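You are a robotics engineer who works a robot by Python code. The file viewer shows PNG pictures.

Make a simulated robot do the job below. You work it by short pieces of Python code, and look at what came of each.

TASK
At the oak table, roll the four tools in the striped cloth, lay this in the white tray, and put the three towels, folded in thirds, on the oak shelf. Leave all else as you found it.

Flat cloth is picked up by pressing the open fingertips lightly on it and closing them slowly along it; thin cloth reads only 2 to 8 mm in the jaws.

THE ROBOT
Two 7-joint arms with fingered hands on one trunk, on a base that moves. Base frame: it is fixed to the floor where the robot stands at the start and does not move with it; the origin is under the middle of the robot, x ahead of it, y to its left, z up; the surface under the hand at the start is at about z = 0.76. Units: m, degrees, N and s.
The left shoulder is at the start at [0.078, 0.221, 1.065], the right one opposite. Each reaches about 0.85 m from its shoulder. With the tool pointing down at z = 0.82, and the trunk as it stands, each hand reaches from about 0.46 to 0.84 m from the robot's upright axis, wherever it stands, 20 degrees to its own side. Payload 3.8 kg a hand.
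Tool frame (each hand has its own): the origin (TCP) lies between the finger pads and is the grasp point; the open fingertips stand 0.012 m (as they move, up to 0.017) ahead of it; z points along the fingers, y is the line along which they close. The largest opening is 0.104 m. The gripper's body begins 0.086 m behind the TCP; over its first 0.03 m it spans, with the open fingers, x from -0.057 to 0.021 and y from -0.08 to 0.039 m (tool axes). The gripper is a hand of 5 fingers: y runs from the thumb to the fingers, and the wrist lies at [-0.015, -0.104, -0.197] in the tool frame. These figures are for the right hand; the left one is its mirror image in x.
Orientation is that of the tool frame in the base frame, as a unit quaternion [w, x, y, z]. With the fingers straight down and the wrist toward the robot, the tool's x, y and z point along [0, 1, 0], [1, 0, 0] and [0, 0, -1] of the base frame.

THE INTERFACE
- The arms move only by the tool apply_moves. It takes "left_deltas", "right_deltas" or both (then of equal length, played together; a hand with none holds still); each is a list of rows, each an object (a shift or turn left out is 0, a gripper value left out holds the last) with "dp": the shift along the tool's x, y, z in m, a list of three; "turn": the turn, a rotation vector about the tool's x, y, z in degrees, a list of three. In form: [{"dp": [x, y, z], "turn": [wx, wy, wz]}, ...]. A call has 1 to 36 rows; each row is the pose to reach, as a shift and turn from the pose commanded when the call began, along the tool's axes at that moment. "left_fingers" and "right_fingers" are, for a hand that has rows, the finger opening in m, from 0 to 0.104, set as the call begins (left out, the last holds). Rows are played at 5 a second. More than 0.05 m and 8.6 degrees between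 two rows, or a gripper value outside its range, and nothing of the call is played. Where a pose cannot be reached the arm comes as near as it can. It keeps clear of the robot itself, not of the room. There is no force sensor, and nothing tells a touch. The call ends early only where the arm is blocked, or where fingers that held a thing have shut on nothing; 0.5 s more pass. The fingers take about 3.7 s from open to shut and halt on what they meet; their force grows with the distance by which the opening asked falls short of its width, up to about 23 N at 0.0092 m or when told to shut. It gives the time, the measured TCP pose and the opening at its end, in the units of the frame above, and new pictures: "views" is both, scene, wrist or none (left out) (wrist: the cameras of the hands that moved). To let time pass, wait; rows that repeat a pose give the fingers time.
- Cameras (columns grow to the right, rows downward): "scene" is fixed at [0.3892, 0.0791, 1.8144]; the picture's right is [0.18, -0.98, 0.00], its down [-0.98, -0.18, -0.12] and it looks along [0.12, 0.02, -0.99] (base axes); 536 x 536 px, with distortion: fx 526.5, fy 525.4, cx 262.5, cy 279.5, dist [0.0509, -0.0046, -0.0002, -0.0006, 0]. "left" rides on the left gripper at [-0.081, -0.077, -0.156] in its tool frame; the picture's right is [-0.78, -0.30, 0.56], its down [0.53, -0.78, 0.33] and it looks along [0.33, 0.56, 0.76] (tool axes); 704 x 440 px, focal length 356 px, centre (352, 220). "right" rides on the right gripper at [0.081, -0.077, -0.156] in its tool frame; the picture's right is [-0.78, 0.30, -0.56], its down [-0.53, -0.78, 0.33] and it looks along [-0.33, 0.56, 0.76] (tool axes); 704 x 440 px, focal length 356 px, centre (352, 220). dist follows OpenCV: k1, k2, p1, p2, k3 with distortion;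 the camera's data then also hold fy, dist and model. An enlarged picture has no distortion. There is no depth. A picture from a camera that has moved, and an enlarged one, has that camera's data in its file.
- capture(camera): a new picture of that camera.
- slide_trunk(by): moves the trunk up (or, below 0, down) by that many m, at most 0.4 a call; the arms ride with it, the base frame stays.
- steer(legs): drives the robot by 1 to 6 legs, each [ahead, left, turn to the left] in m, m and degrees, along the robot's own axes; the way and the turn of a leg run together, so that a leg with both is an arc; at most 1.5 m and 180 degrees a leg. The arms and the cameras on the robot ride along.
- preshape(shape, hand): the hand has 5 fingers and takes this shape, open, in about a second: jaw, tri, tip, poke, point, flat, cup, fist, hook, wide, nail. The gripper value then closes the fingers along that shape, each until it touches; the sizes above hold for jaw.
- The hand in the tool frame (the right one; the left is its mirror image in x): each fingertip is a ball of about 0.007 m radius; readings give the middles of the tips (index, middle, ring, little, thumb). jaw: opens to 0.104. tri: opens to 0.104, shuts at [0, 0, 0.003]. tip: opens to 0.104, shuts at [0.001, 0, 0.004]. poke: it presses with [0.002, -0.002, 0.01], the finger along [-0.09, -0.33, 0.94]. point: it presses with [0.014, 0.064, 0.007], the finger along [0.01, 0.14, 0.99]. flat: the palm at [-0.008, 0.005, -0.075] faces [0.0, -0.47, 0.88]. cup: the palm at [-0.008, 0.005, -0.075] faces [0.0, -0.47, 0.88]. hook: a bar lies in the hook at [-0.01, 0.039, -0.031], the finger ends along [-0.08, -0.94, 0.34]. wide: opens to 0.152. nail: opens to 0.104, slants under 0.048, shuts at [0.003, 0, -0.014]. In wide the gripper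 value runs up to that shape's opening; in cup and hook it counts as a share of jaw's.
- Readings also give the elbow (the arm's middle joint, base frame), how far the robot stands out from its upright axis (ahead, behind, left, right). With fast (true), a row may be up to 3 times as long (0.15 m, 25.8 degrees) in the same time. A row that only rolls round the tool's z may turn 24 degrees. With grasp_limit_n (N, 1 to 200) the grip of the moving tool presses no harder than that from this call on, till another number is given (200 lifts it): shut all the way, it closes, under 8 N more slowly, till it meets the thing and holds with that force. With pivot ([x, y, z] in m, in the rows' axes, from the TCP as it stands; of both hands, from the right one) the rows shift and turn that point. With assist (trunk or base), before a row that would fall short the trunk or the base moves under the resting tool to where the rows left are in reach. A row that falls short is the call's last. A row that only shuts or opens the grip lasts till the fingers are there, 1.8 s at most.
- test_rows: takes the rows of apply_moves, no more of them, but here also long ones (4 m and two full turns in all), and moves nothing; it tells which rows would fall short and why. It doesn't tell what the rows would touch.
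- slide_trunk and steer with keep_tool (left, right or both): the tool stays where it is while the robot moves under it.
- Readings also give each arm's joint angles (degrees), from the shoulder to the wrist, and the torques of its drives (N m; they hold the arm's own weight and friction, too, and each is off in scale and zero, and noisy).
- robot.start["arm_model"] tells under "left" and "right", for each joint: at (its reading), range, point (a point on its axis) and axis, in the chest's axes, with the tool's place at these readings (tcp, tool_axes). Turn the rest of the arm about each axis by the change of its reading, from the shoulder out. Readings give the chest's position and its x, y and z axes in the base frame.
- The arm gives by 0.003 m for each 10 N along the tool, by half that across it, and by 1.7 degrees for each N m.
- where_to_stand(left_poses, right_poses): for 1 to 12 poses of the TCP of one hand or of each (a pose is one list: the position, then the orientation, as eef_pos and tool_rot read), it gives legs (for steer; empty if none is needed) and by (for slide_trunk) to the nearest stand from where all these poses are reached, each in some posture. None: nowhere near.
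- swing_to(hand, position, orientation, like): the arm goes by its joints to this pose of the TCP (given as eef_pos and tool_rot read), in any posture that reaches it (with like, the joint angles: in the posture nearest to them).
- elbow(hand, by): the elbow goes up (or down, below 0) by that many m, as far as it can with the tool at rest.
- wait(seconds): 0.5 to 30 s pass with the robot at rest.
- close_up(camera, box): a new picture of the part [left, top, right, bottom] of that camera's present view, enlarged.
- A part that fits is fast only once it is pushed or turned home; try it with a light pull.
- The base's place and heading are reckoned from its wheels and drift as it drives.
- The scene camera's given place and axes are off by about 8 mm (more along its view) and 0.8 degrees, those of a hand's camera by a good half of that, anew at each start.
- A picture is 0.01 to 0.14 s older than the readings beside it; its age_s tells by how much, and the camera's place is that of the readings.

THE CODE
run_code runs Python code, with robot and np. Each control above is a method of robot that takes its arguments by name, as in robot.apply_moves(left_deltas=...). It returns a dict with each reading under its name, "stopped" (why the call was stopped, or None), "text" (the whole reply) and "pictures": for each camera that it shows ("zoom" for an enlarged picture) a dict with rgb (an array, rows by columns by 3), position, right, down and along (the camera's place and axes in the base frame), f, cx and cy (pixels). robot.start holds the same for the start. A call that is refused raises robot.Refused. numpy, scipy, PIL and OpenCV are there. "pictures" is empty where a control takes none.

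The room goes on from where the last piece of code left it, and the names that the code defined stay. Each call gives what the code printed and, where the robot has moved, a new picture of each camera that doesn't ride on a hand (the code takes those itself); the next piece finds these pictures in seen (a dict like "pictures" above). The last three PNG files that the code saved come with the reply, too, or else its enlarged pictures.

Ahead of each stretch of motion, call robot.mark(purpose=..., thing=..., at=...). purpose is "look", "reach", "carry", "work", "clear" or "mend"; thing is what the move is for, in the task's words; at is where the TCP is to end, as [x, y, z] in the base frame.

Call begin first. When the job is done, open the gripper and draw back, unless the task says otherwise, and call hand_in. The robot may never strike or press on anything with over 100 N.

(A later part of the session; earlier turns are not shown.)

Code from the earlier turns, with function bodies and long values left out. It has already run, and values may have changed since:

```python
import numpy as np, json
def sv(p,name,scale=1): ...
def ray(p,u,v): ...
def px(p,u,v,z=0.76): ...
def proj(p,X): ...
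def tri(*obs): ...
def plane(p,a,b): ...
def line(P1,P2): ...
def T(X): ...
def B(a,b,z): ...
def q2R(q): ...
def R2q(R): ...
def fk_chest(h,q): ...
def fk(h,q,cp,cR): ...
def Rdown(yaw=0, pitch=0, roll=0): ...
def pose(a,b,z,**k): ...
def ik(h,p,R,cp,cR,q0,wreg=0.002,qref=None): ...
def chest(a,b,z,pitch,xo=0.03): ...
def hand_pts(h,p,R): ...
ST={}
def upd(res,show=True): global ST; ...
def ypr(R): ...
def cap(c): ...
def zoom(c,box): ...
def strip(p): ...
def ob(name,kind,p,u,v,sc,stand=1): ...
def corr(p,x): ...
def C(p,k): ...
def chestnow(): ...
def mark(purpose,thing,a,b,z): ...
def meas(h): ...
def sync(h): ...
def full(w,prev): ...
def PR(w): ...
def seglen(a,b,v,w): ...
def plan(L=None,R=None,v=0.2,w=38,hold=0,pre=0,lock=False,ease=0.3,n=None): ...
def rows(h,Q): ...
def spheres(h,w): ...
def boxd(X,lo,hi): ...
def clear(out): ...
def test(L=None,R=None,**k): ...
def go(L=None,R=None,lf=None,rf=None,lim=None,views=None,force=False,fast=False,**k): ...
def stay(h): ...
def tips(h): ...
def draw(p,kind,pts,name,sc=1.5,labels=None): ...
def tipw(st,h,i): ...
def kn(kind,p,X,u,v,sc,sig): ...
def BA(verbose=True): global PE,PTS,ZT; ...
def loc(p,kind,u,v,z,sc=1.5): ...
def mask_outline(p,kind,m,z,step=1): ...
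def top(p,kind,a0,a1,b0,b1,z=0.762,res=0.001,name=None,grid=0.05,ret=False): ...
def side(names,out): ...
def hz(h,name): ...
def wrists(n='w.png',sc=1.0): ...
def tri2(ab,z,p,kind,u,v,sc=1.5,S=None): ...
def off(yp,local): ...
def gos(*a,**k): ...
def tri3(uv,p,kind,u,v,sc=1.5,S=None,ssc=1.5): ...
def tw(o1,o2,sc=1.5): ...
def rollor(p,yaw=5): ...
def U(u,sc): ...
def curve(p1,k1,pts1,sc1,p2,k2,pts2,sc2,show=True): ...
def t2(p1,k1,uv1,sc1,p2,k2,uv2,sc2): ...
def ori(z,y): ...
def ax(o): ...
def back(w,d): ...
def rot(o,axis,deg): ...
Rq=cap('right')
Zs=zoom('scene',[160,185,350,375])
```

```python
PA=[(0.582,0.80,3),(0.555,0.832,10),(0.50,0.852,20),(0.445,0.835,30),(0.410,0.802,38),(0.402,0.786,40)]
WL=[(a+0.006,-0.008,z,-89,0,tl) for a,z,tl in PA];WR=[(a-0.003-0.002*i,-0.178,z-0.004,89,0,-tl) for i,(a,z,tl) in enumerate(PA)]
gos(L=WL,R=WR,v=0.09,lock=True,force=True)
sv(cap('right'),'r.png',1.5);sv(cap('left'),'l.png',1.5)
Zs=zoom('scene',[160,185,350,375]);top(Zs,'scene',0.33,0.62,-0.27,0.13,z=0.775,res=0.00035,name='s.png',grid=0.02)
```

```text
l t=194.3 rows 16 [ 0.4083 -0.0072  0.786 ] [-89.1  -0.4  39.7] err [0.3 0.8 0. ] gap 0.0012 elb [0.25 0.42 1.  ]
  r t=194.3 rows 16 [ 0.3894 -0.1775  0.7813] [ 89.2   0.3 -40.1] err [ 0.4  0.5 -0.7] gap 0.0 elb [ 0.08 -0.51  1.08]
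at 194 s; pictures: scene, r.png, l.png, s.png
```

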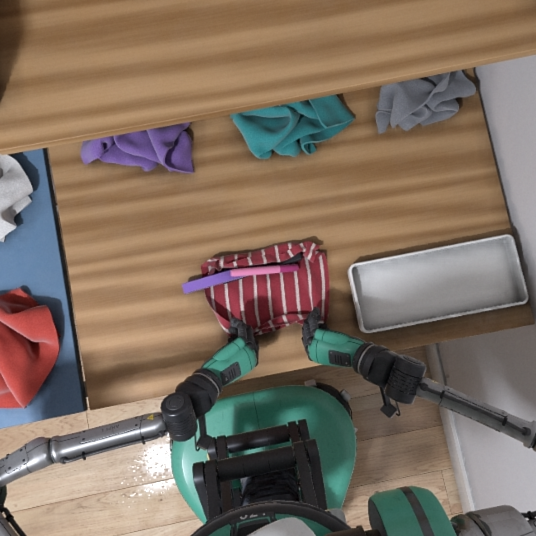

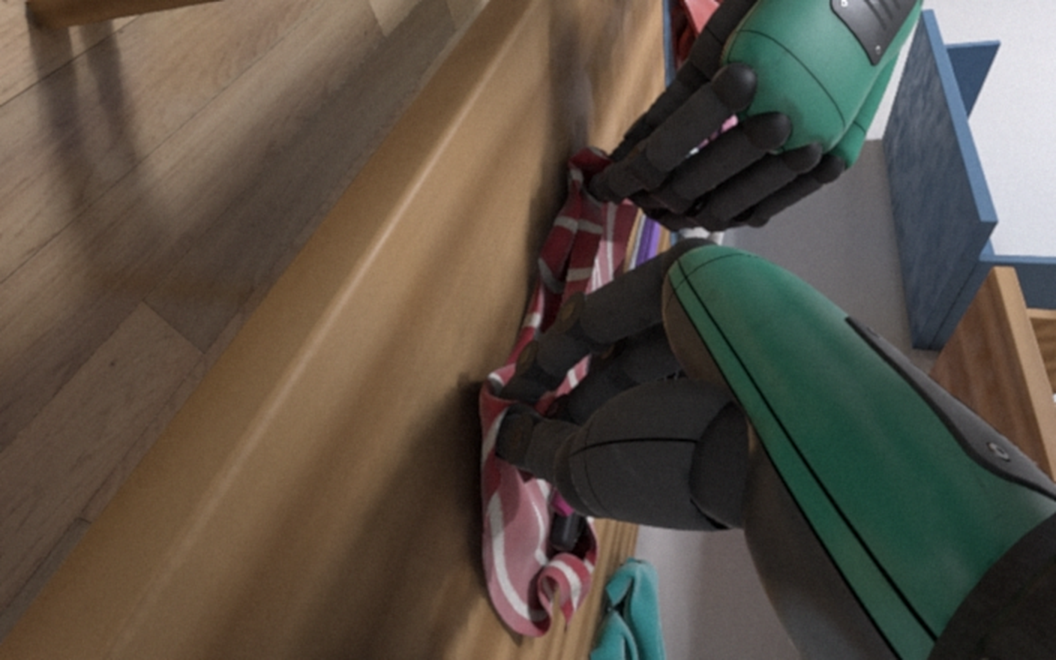

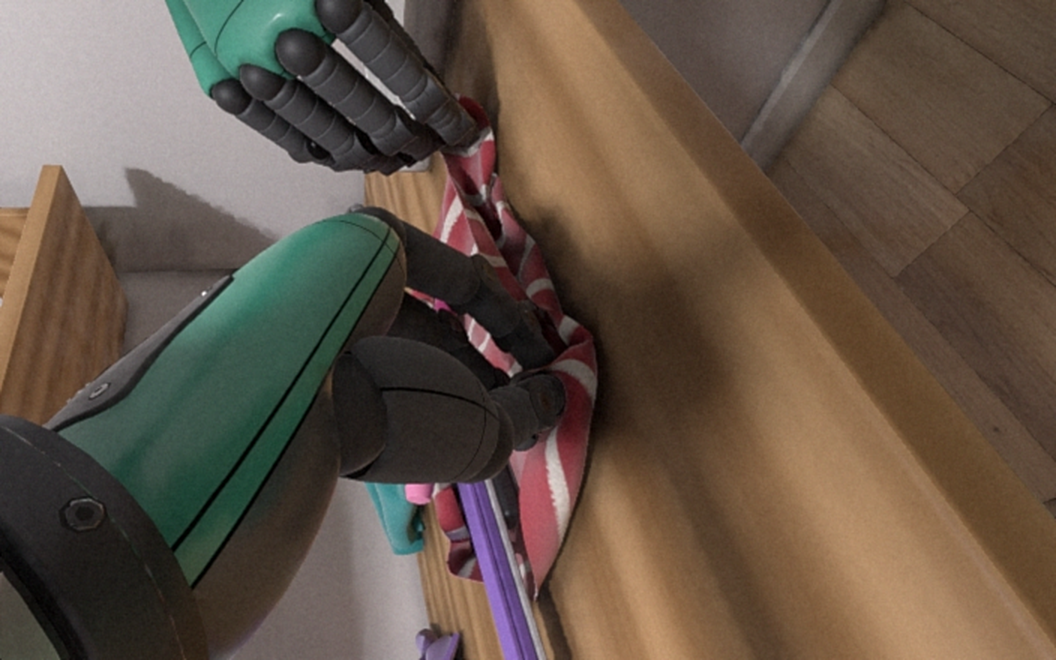

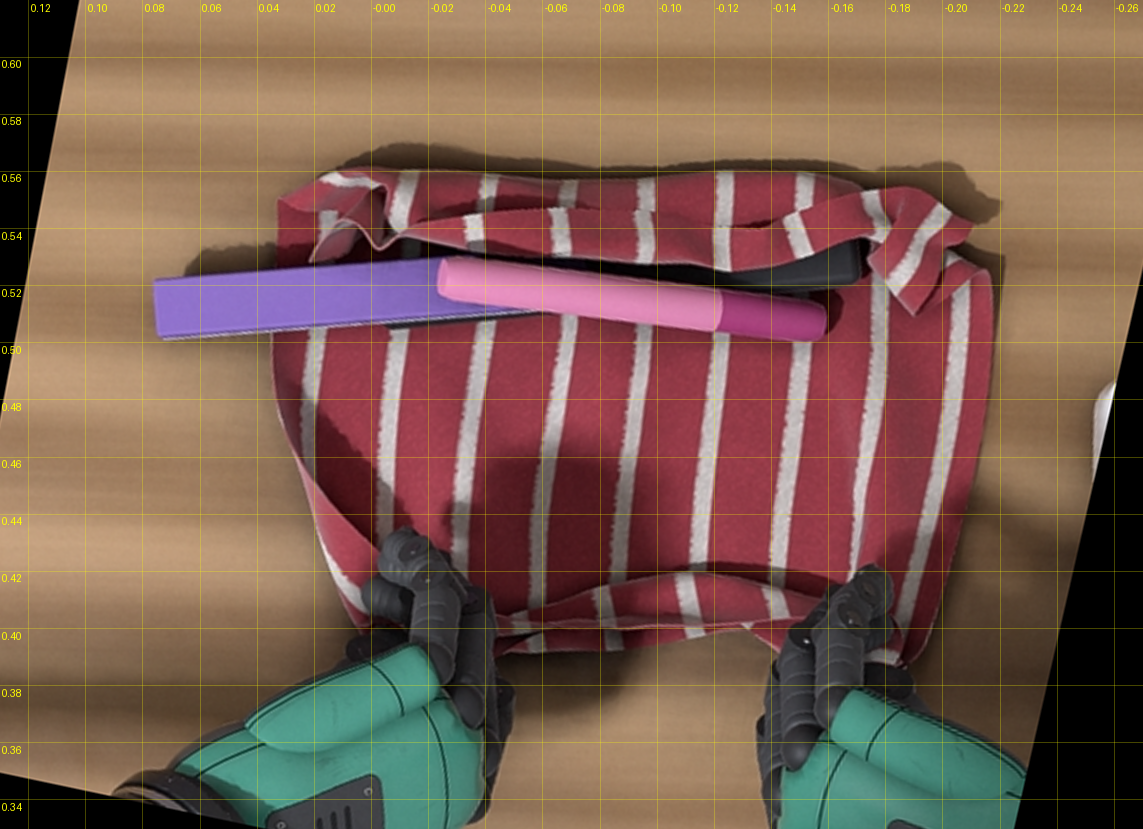

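```python
gos(L=[(0.412,-0.006,0.79,-89,0,36)],R=[(0.396,-0.18,0.786,89,0,-36)],lf=0.056,rf=0.056,n=4,force=True)
yL=(-90,2.5,22);yR=(88,2.5,-22)
iL=off(yL,[-0.006,0.0345,0.004]);iR=off(yR,[0.006,0.035,0.004])
OL=np.array([0.005,0.003,0.002]);OR=np.array([-0.003,-0.007,-0.001])
P=[(0.428,0.787),(0.43,0.772),(0.41,0.7695),(0.345,0.769)]
WL=[tuple(np.array([a,-0.046,z])+OL-iL)+yL for a,z in P]
WR=[tuple(np.array([a-0.002,-0.13,z])+OR-iR)+yR for a,z in P]
t=test(L=WL,R=WR,v=0.06,lock=True)
if 'every row' in t['text']:
    gos(L=WL,R=WR,v=0.055,lock=True,force=True)
    sv(cap('right'),'r.png',1.5);sv(cap('left'),'l.png',1.5)
    Zs=zoom('scene',[160,185,350,375]);top(Zs,'scene',0.33,0.62,-0.27,0.13,z=0.775,res=0.00035,name='s.png',grid=0.02)
```

```text
l t=195.6 rows 4 [ 0.4125 -0.0049  0.7897] [-88.9  -0.1  35.7] err [ 0.5  1.1 -0.3] gap 0.0556 elb [0.26 0.42 1.01]
  r t=195.6 rows 4 [ 0.3964 -0.1793  0.7847] [ 89.  -0. -36.] err [ 0.4  0.7 -1.3] gap 0.0548 elb [ 0.08 -0.51  1.06]
13 rows {'shelf': 0.288, 'wall': 0.277, 'hands': 0.006}
every row is in reach
left fingertips at the last pose, as now bent (base frame): [[0.342, 0.087, 0.771], [0.357, 0.093, 0.777], [0.369, 0.097, 0.787], [0.379, 0.1, 0.804], [0.322, 0.155, 0.772]]
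right fingertips at the last pose, as now bent (base frame): [[0.367, -0.005, 0.767], [0.382, 0.001, 0.774], [0.394, 0.006, 0.782], [0.404, 0.009, 0.8], [0.396, -0.07, 0.767]]
  l t=199.0 rows 14 [ 0.3552 -0.0076  0.7753] [-90.1   2.3  21.7] err [ 0.6  0.8 -0.3] gap 0.056 elb [0.25 0.43 1.02]
  r t=199.0 rows 14 [ 0.3435 -0.1725  0.7719] [ 88.1   2.6 -22. ] err [ 0.1 -0.2 -0.6] gap 0.0552 elb [ 0.08 -0.51  1.08]
at 199 s; pictures: scene, r.png, l.png, s.png
```

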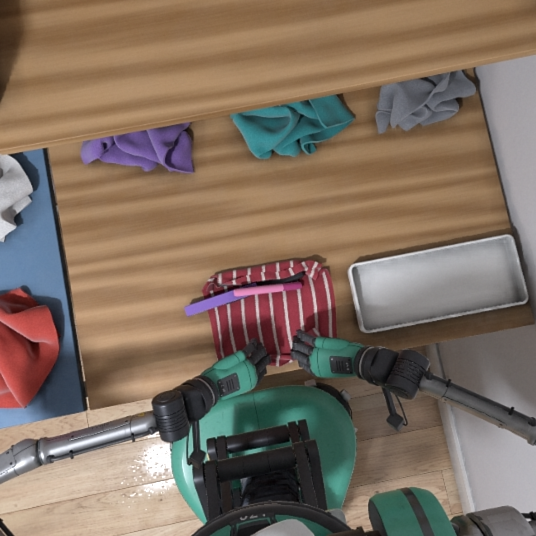

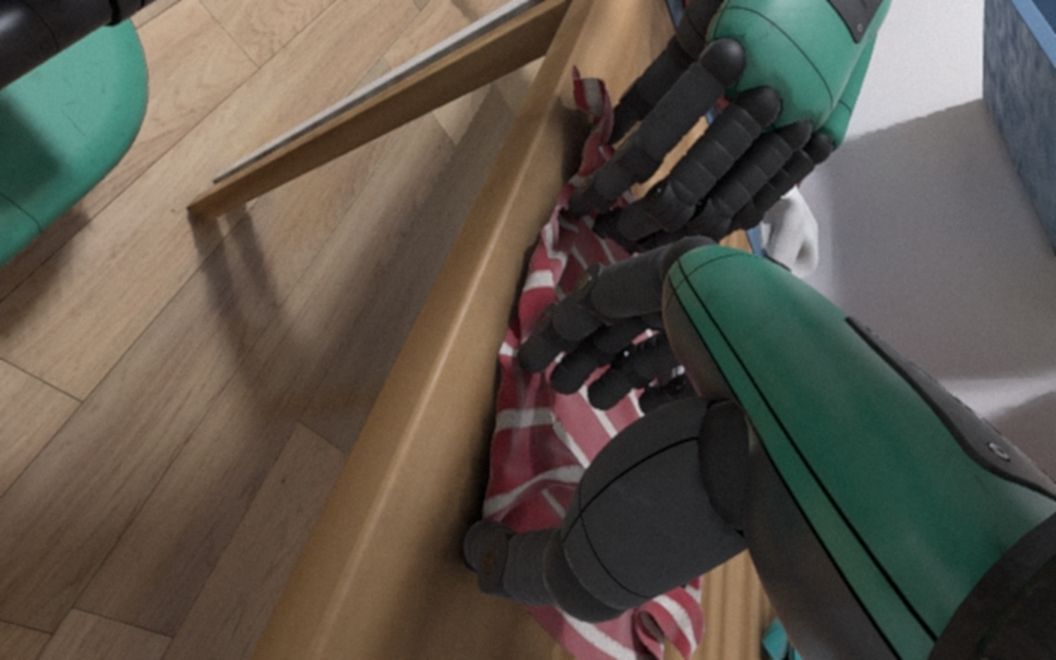

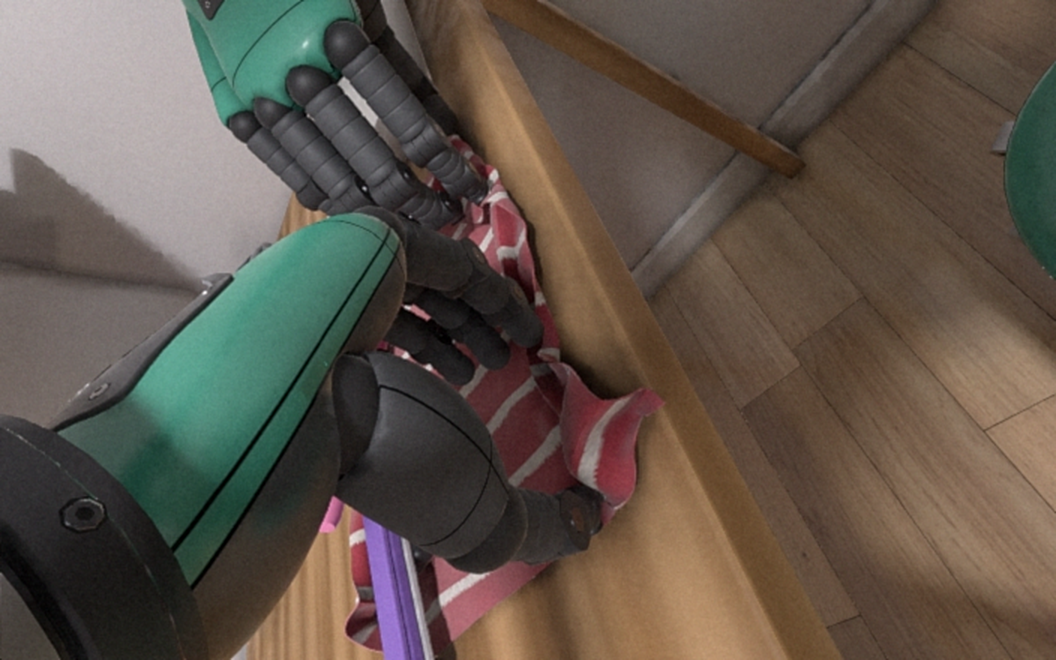

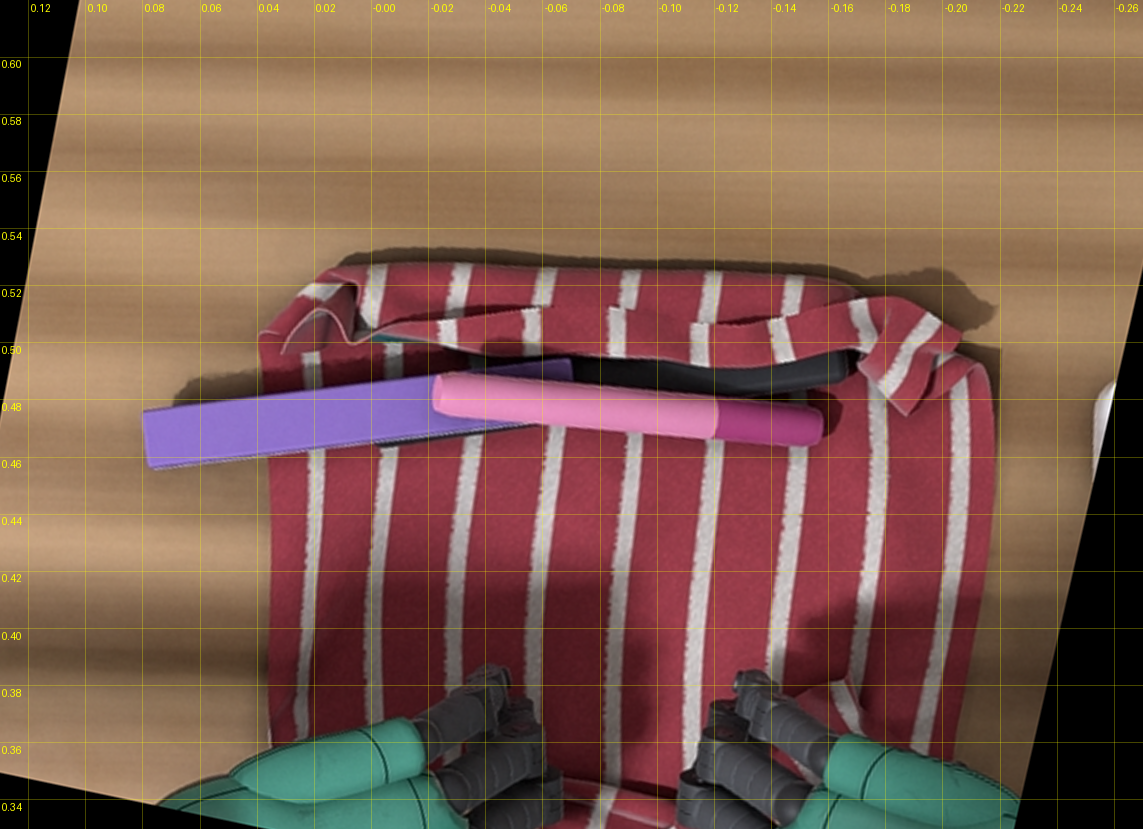

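```python
print(meas('left'),meas('right'))
p=cap('scene'); sv(p,'s0.png',2)
z=zoom('scene',[160,185,350,375]); sv(z,'z0.png',1)
```

```text
[  0.3552  -0.0076   0.7753 -90.1037   2.3165  21.7402] [  0.3435  -0.1725   0.7719  88.1202   2.6095 -21.9594]
at 199 s; pictures: s0.png, z0.png
```

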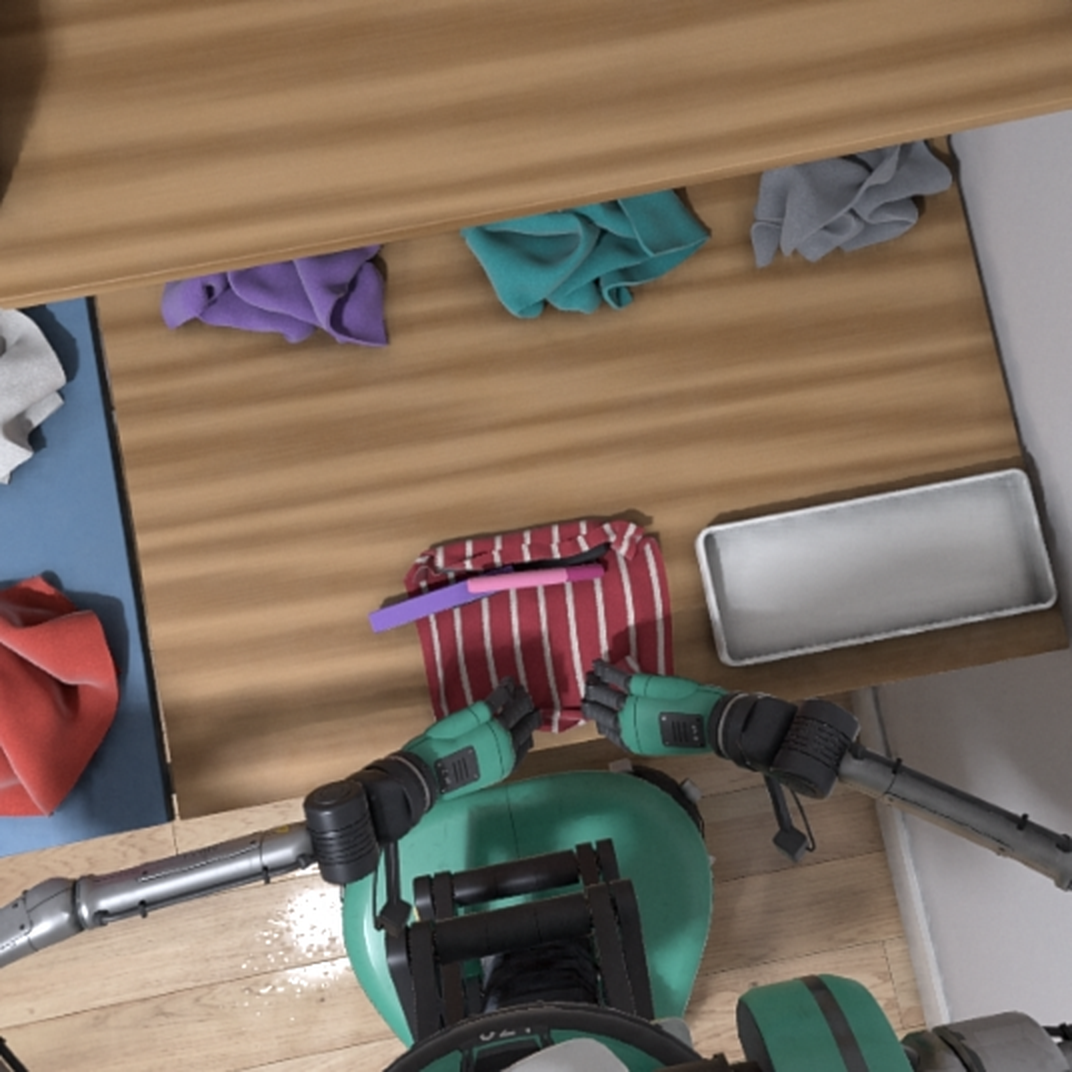

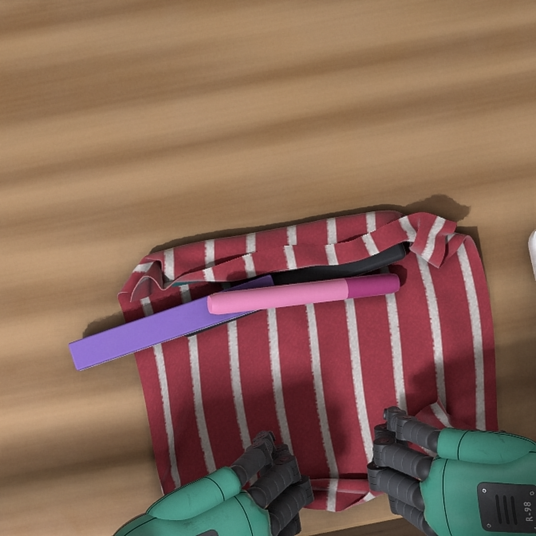

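```python
pl=cap('left');pr=cap('right');sv(pl,'l.png',1.5);sv(pr,'r.png',1.5)
z=zoom('scene',[190,245,345,325]); sv(z,'z0.png',2)
print(tips('left').round(4));print(tips('right').round(4))
```

```text
[[ 0.3511 -0.0434  0.77  ]
 [ 0.3664 -0.0424  0.7766]
 [ 0.3789 -0.0434  0.787 ]
 [ 0.3897 -0.0444  0.803 ]
 [ 0.3564  0.0288  0.7711]]
[[ 0.3395 -0.1372  0.7678]
 [ 0.356  -0.1378  0.7739]
 [ 0.3696 -0.1366  0.7822]
 [ 0.379  -0.138   0.8008]
 [ 0.345  -0.2088  0.768 ]]
at 199 s; pictures: l.png, r.png, z0.png
```

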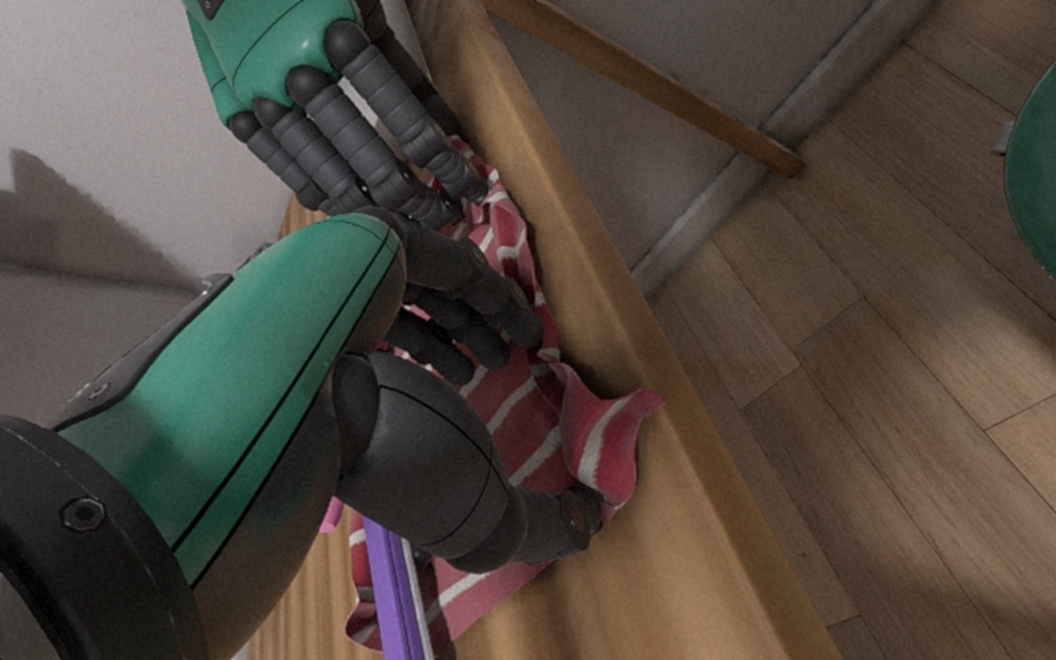

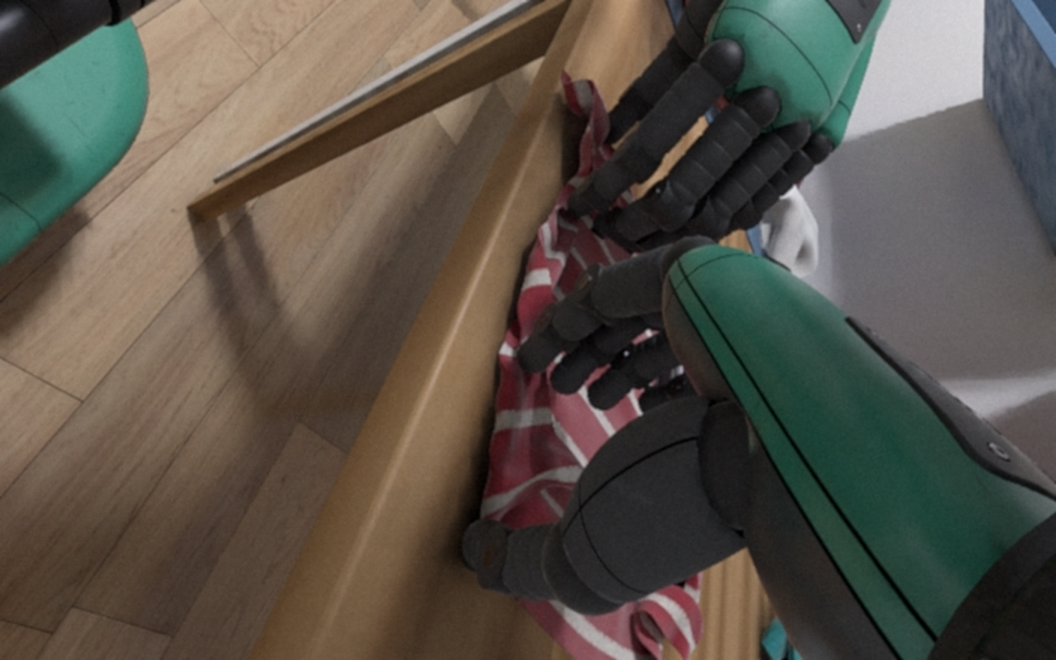

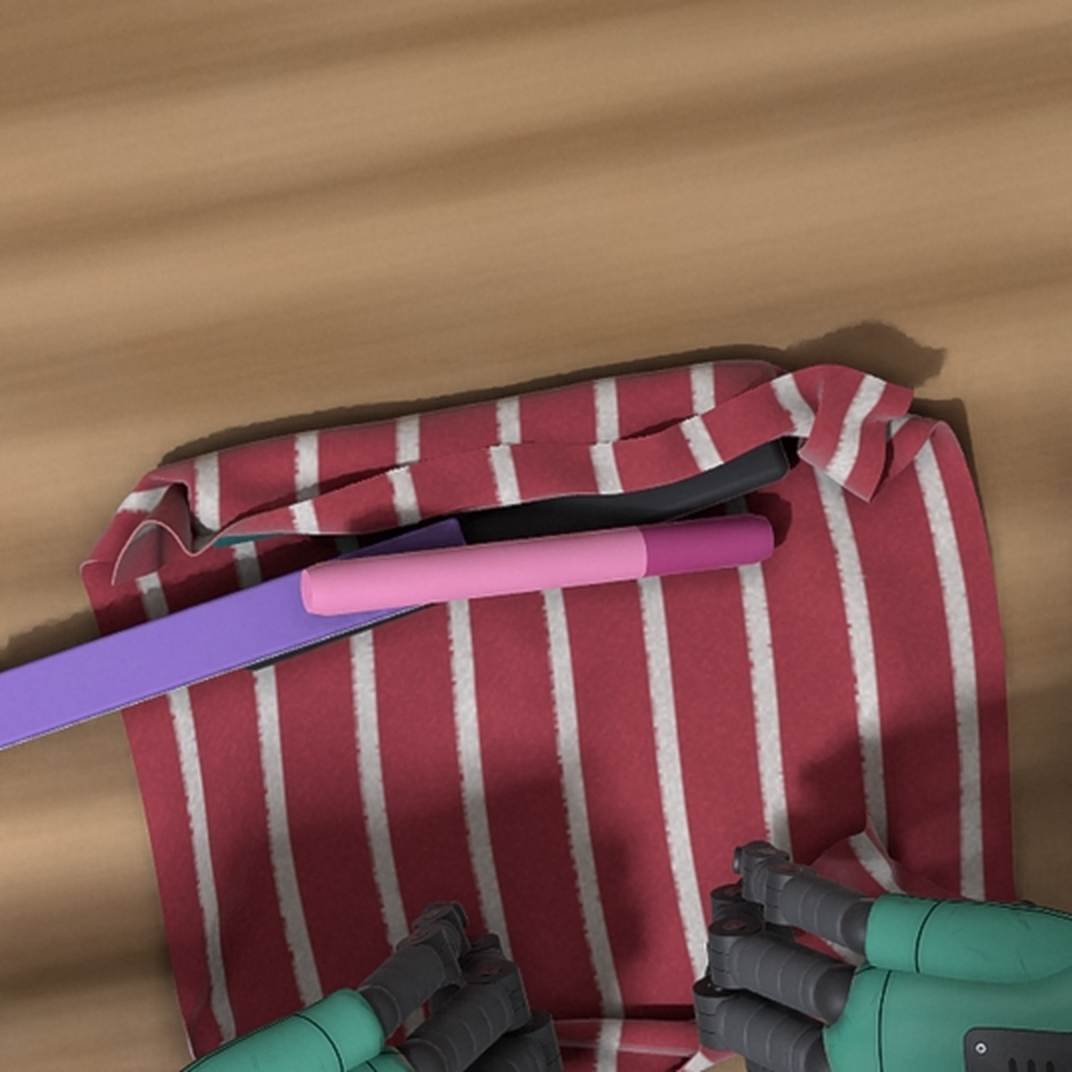

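```python
mark('mend','striped cloth',0.505,0.02,0.80)
r=gos(L=[(0.355,-0.006,0.80,-90,2,18),(0.41,0.02,0.835,-90,0,8),(0.49,0.04,0.835,-90,0,0)],
      R=[(0.3435,-0.174,0.797,88,2,-18),(0.41,-0.20,0.835,89,0,-8),(0.485,-0.215,0.835,90,0,0)],lf=0.05,rf=0.05,lock=True)
pl=cap('left');pr=cap('right');sv(pl,'l.png',1.5);sv(pr,'r.png',1.5)
z=zoom('scene',[170,220,350,400]); sv(z,'z0.png',2)
```

```text
STOPPED stopped in row 4 (left hand): the held thing left the tool; the commanded pose is now the measured one
  l t=200.7 rows 7 [0.3982 0.0162 0.8314] [-89.9   0.2   9.7] err [0. 0. 0.] gap 0.0476 elb [0.27 0.43 1.07]
  r t=200.7 rows 7 [ 0.3954 -0.1957  0.8302] [88.7  0.7 -9.6] err [0. 0. 0.] gap 0.0492 elb [ 0.11 -0.5   1.02]
!! 1.1187]
chest axes: [[0.9189, 0.3508, -0.1802], [-0.3566, 0.9342, 0.0], [0.1684, 0.0643, 0.9836]]
stopped in row 4 (left hand): the held thing left the tool; the commanded pose is now the measured one
at 201 s; pictures: scene, l.png, r.png, z0.png
```

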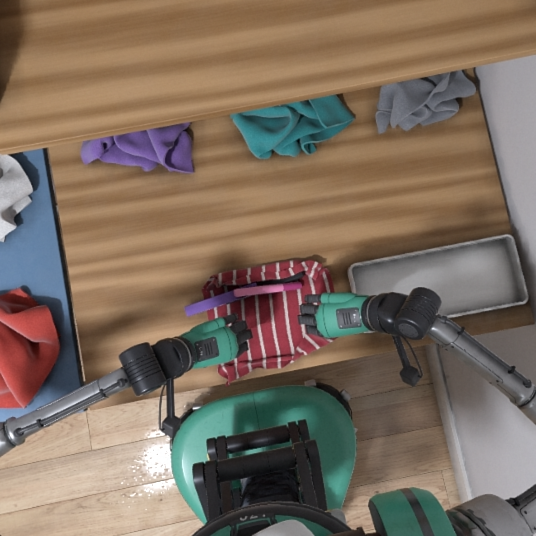

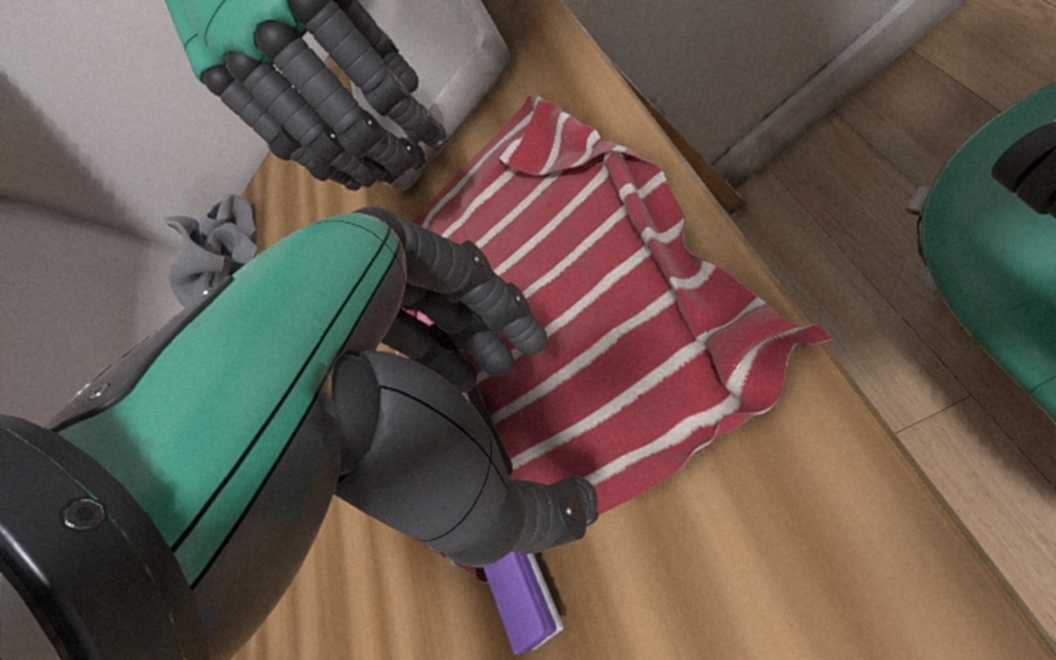

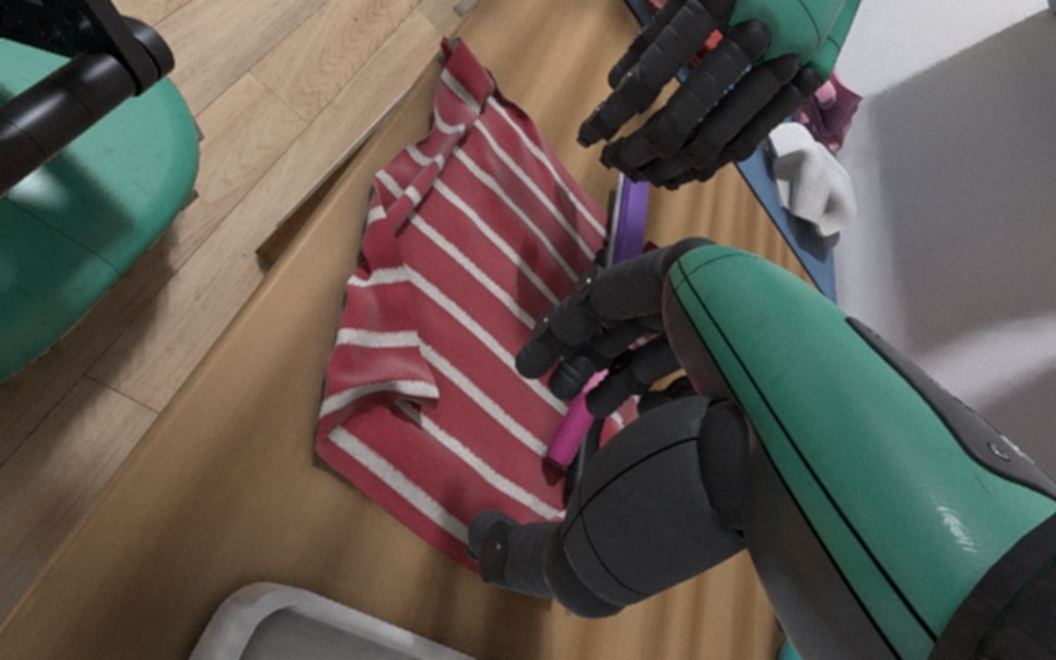

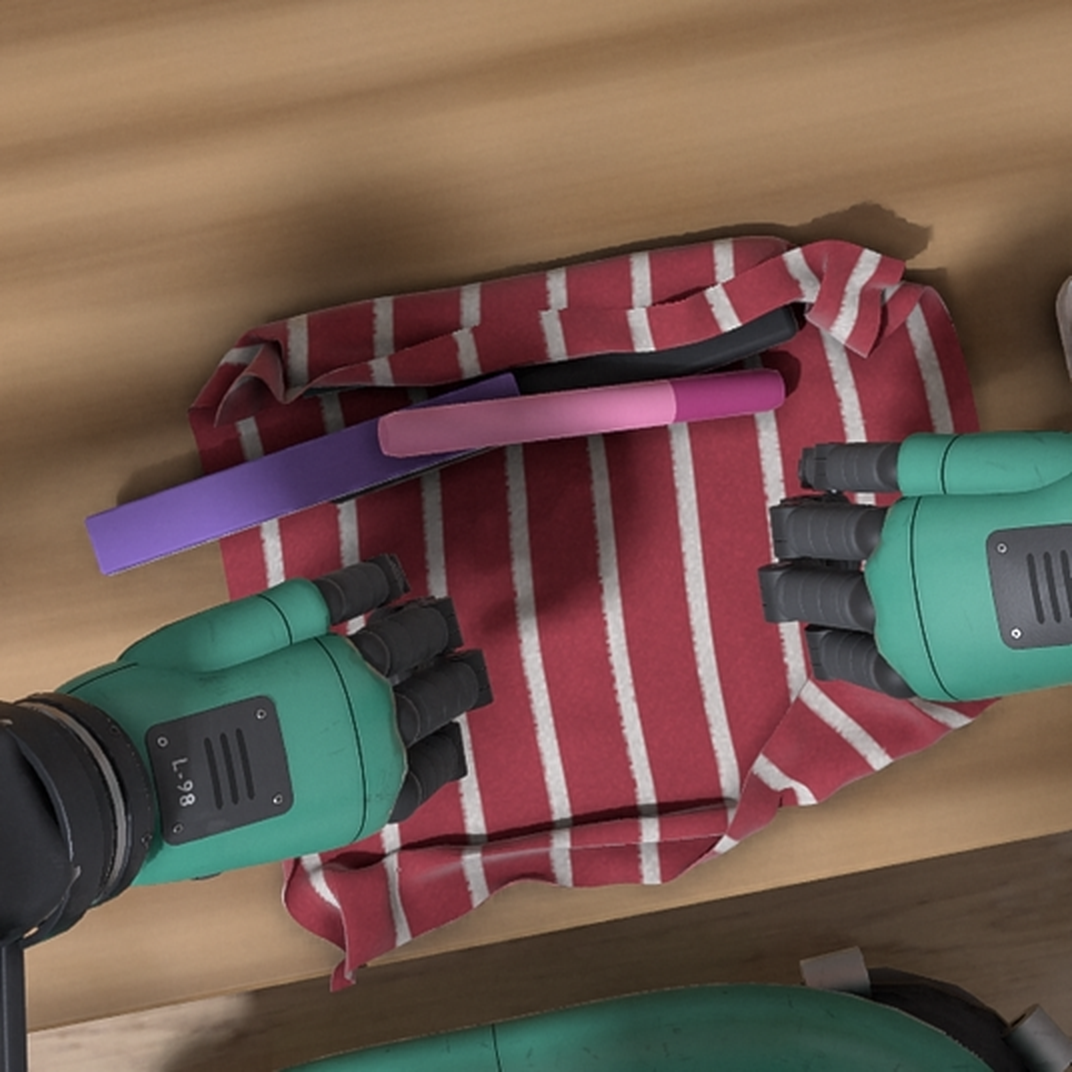

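```python
r=gos(L=[(0.49,0.035,0.835,-90,0,0)],R=[(0.485,-0.21,0.835,90,0,0)],lf=0.05,rf=0.05,lock=True)
pl=cap('left');pr=cap('right');sv(pl,'l.png',1.5);sv(pr,'r.png',1.5)
ps=zoom('scene',[170,220,350,400]); sv(ps,'z0.png',2)
```

```text
l t=202.0 rows 4 [0.4905 0.0346 0.8348] [-90.   -0.   -0.2] err [ 0.5 -0.4 -0.2] gap 0.048 elb [0.3  0.39 1.07]
  r t=202.0 rows 4 [ 0.4861 -0.21    0.8349] [90.2 -0.1  0.2] err [ 1.1  0.  -0.1] gap 0.0492 elb [ 0.2  -0.44  0.97]
at 202 s; pictures: scene, l.png, r.png, z0.png
```

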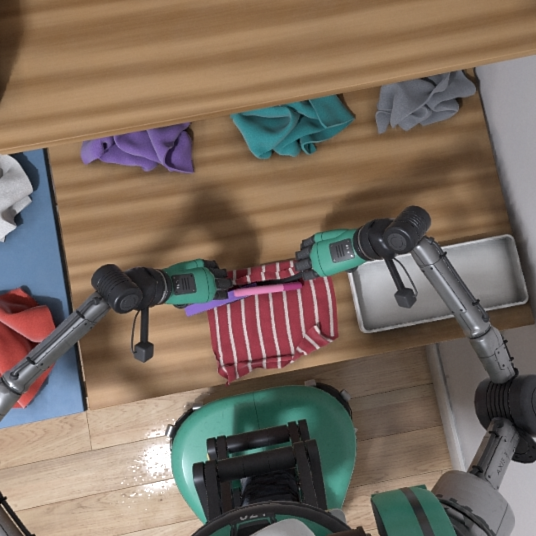

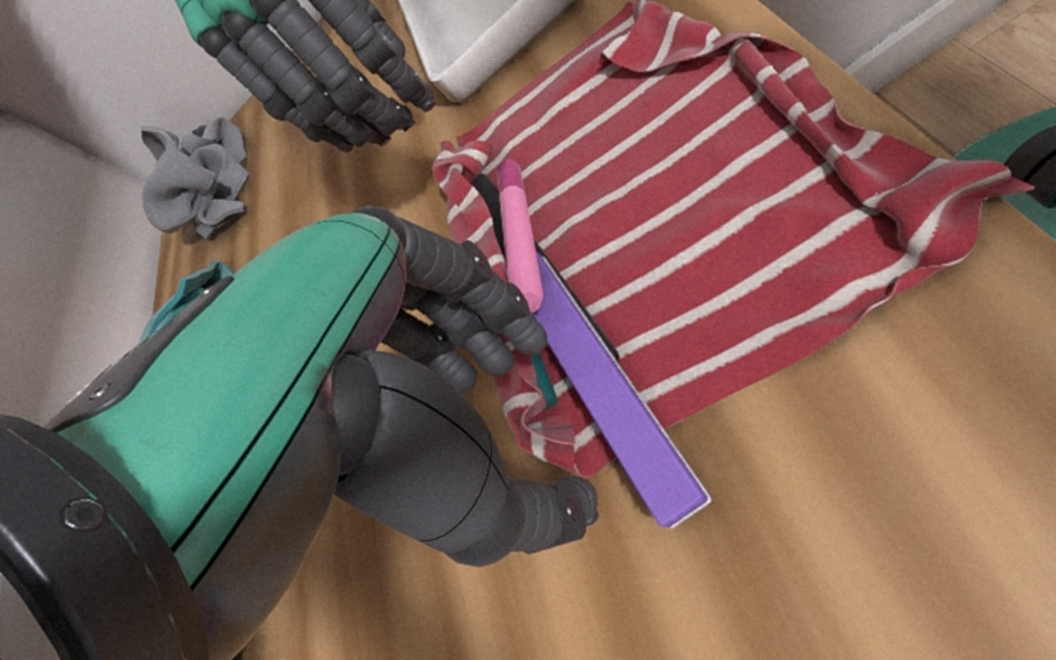

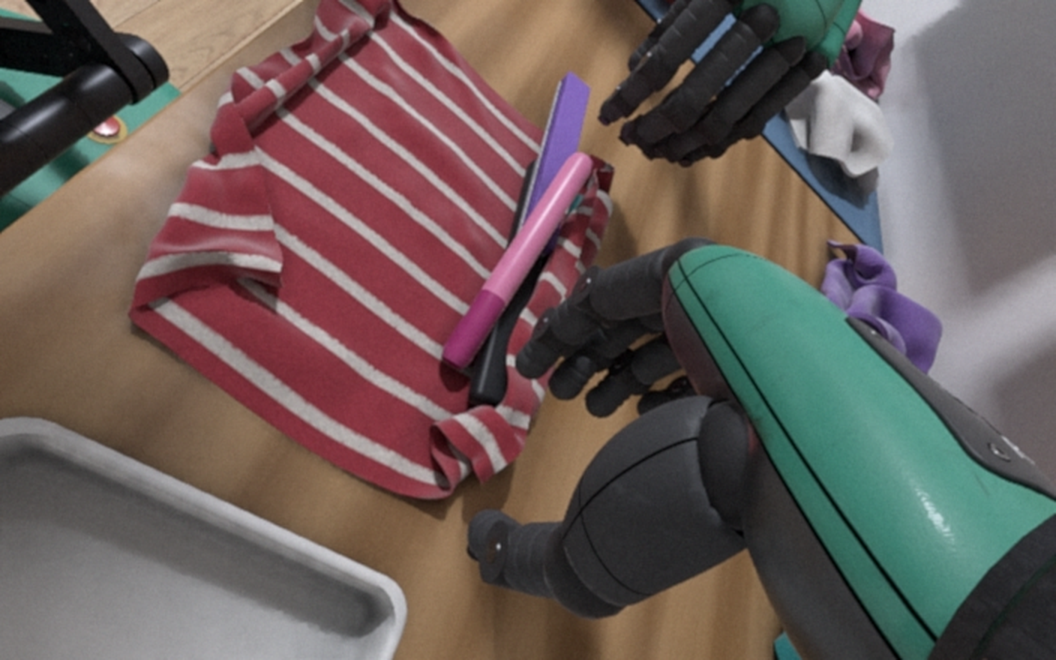

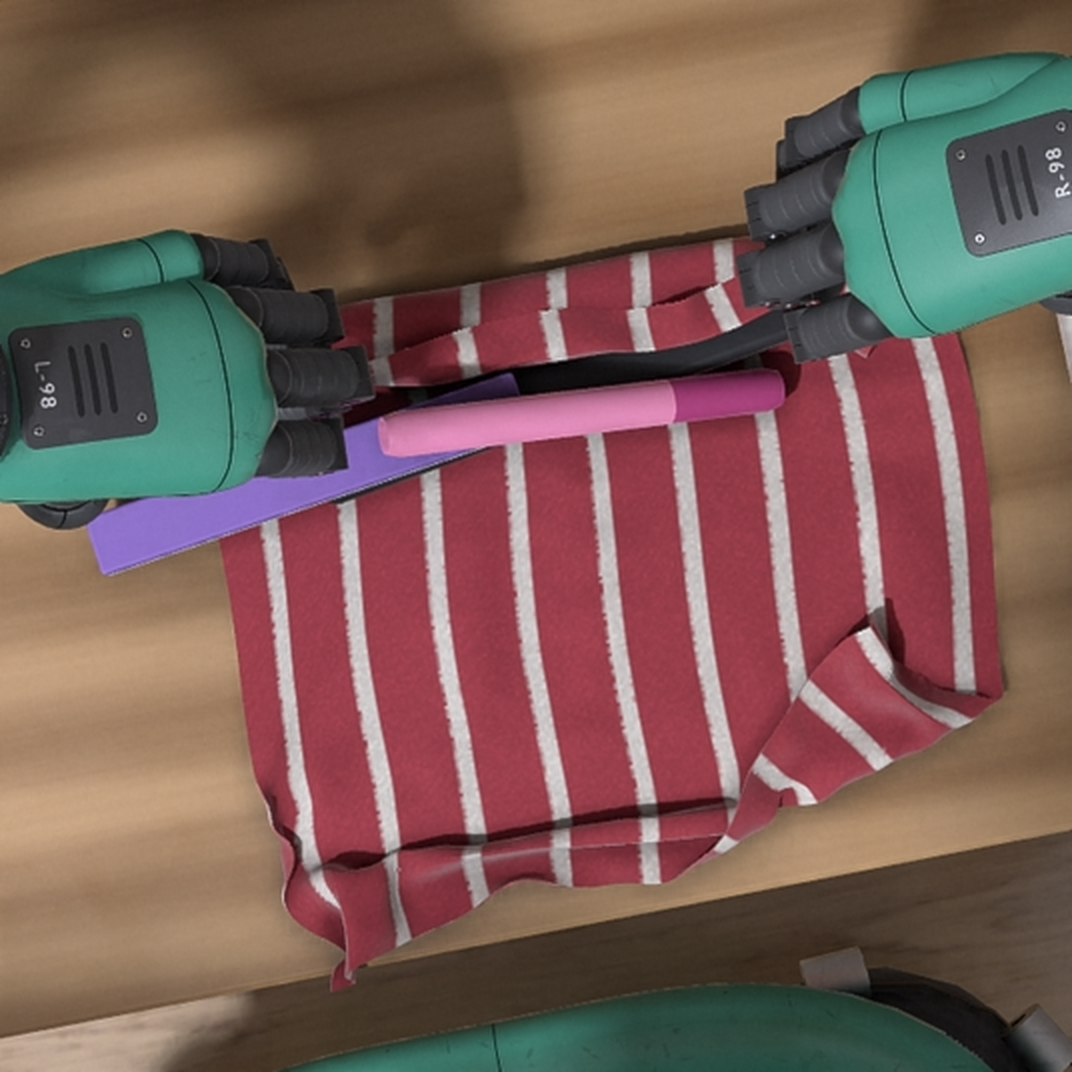

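```python
zl=zoom('left',[310,220,430,340]);zr=zoom('right',[260,230,380,350])
sv(zl,'l.png',2);sv(zr,'r.png',2);print(zl['rgb'].shape)
zl2=zoom('left',[270,70,350,150]);sv(zl2,'l2.png',1.5)
```

```text
(440, 704, 3)
at 202 s; pictures: l.png, r.png, l2.png
```

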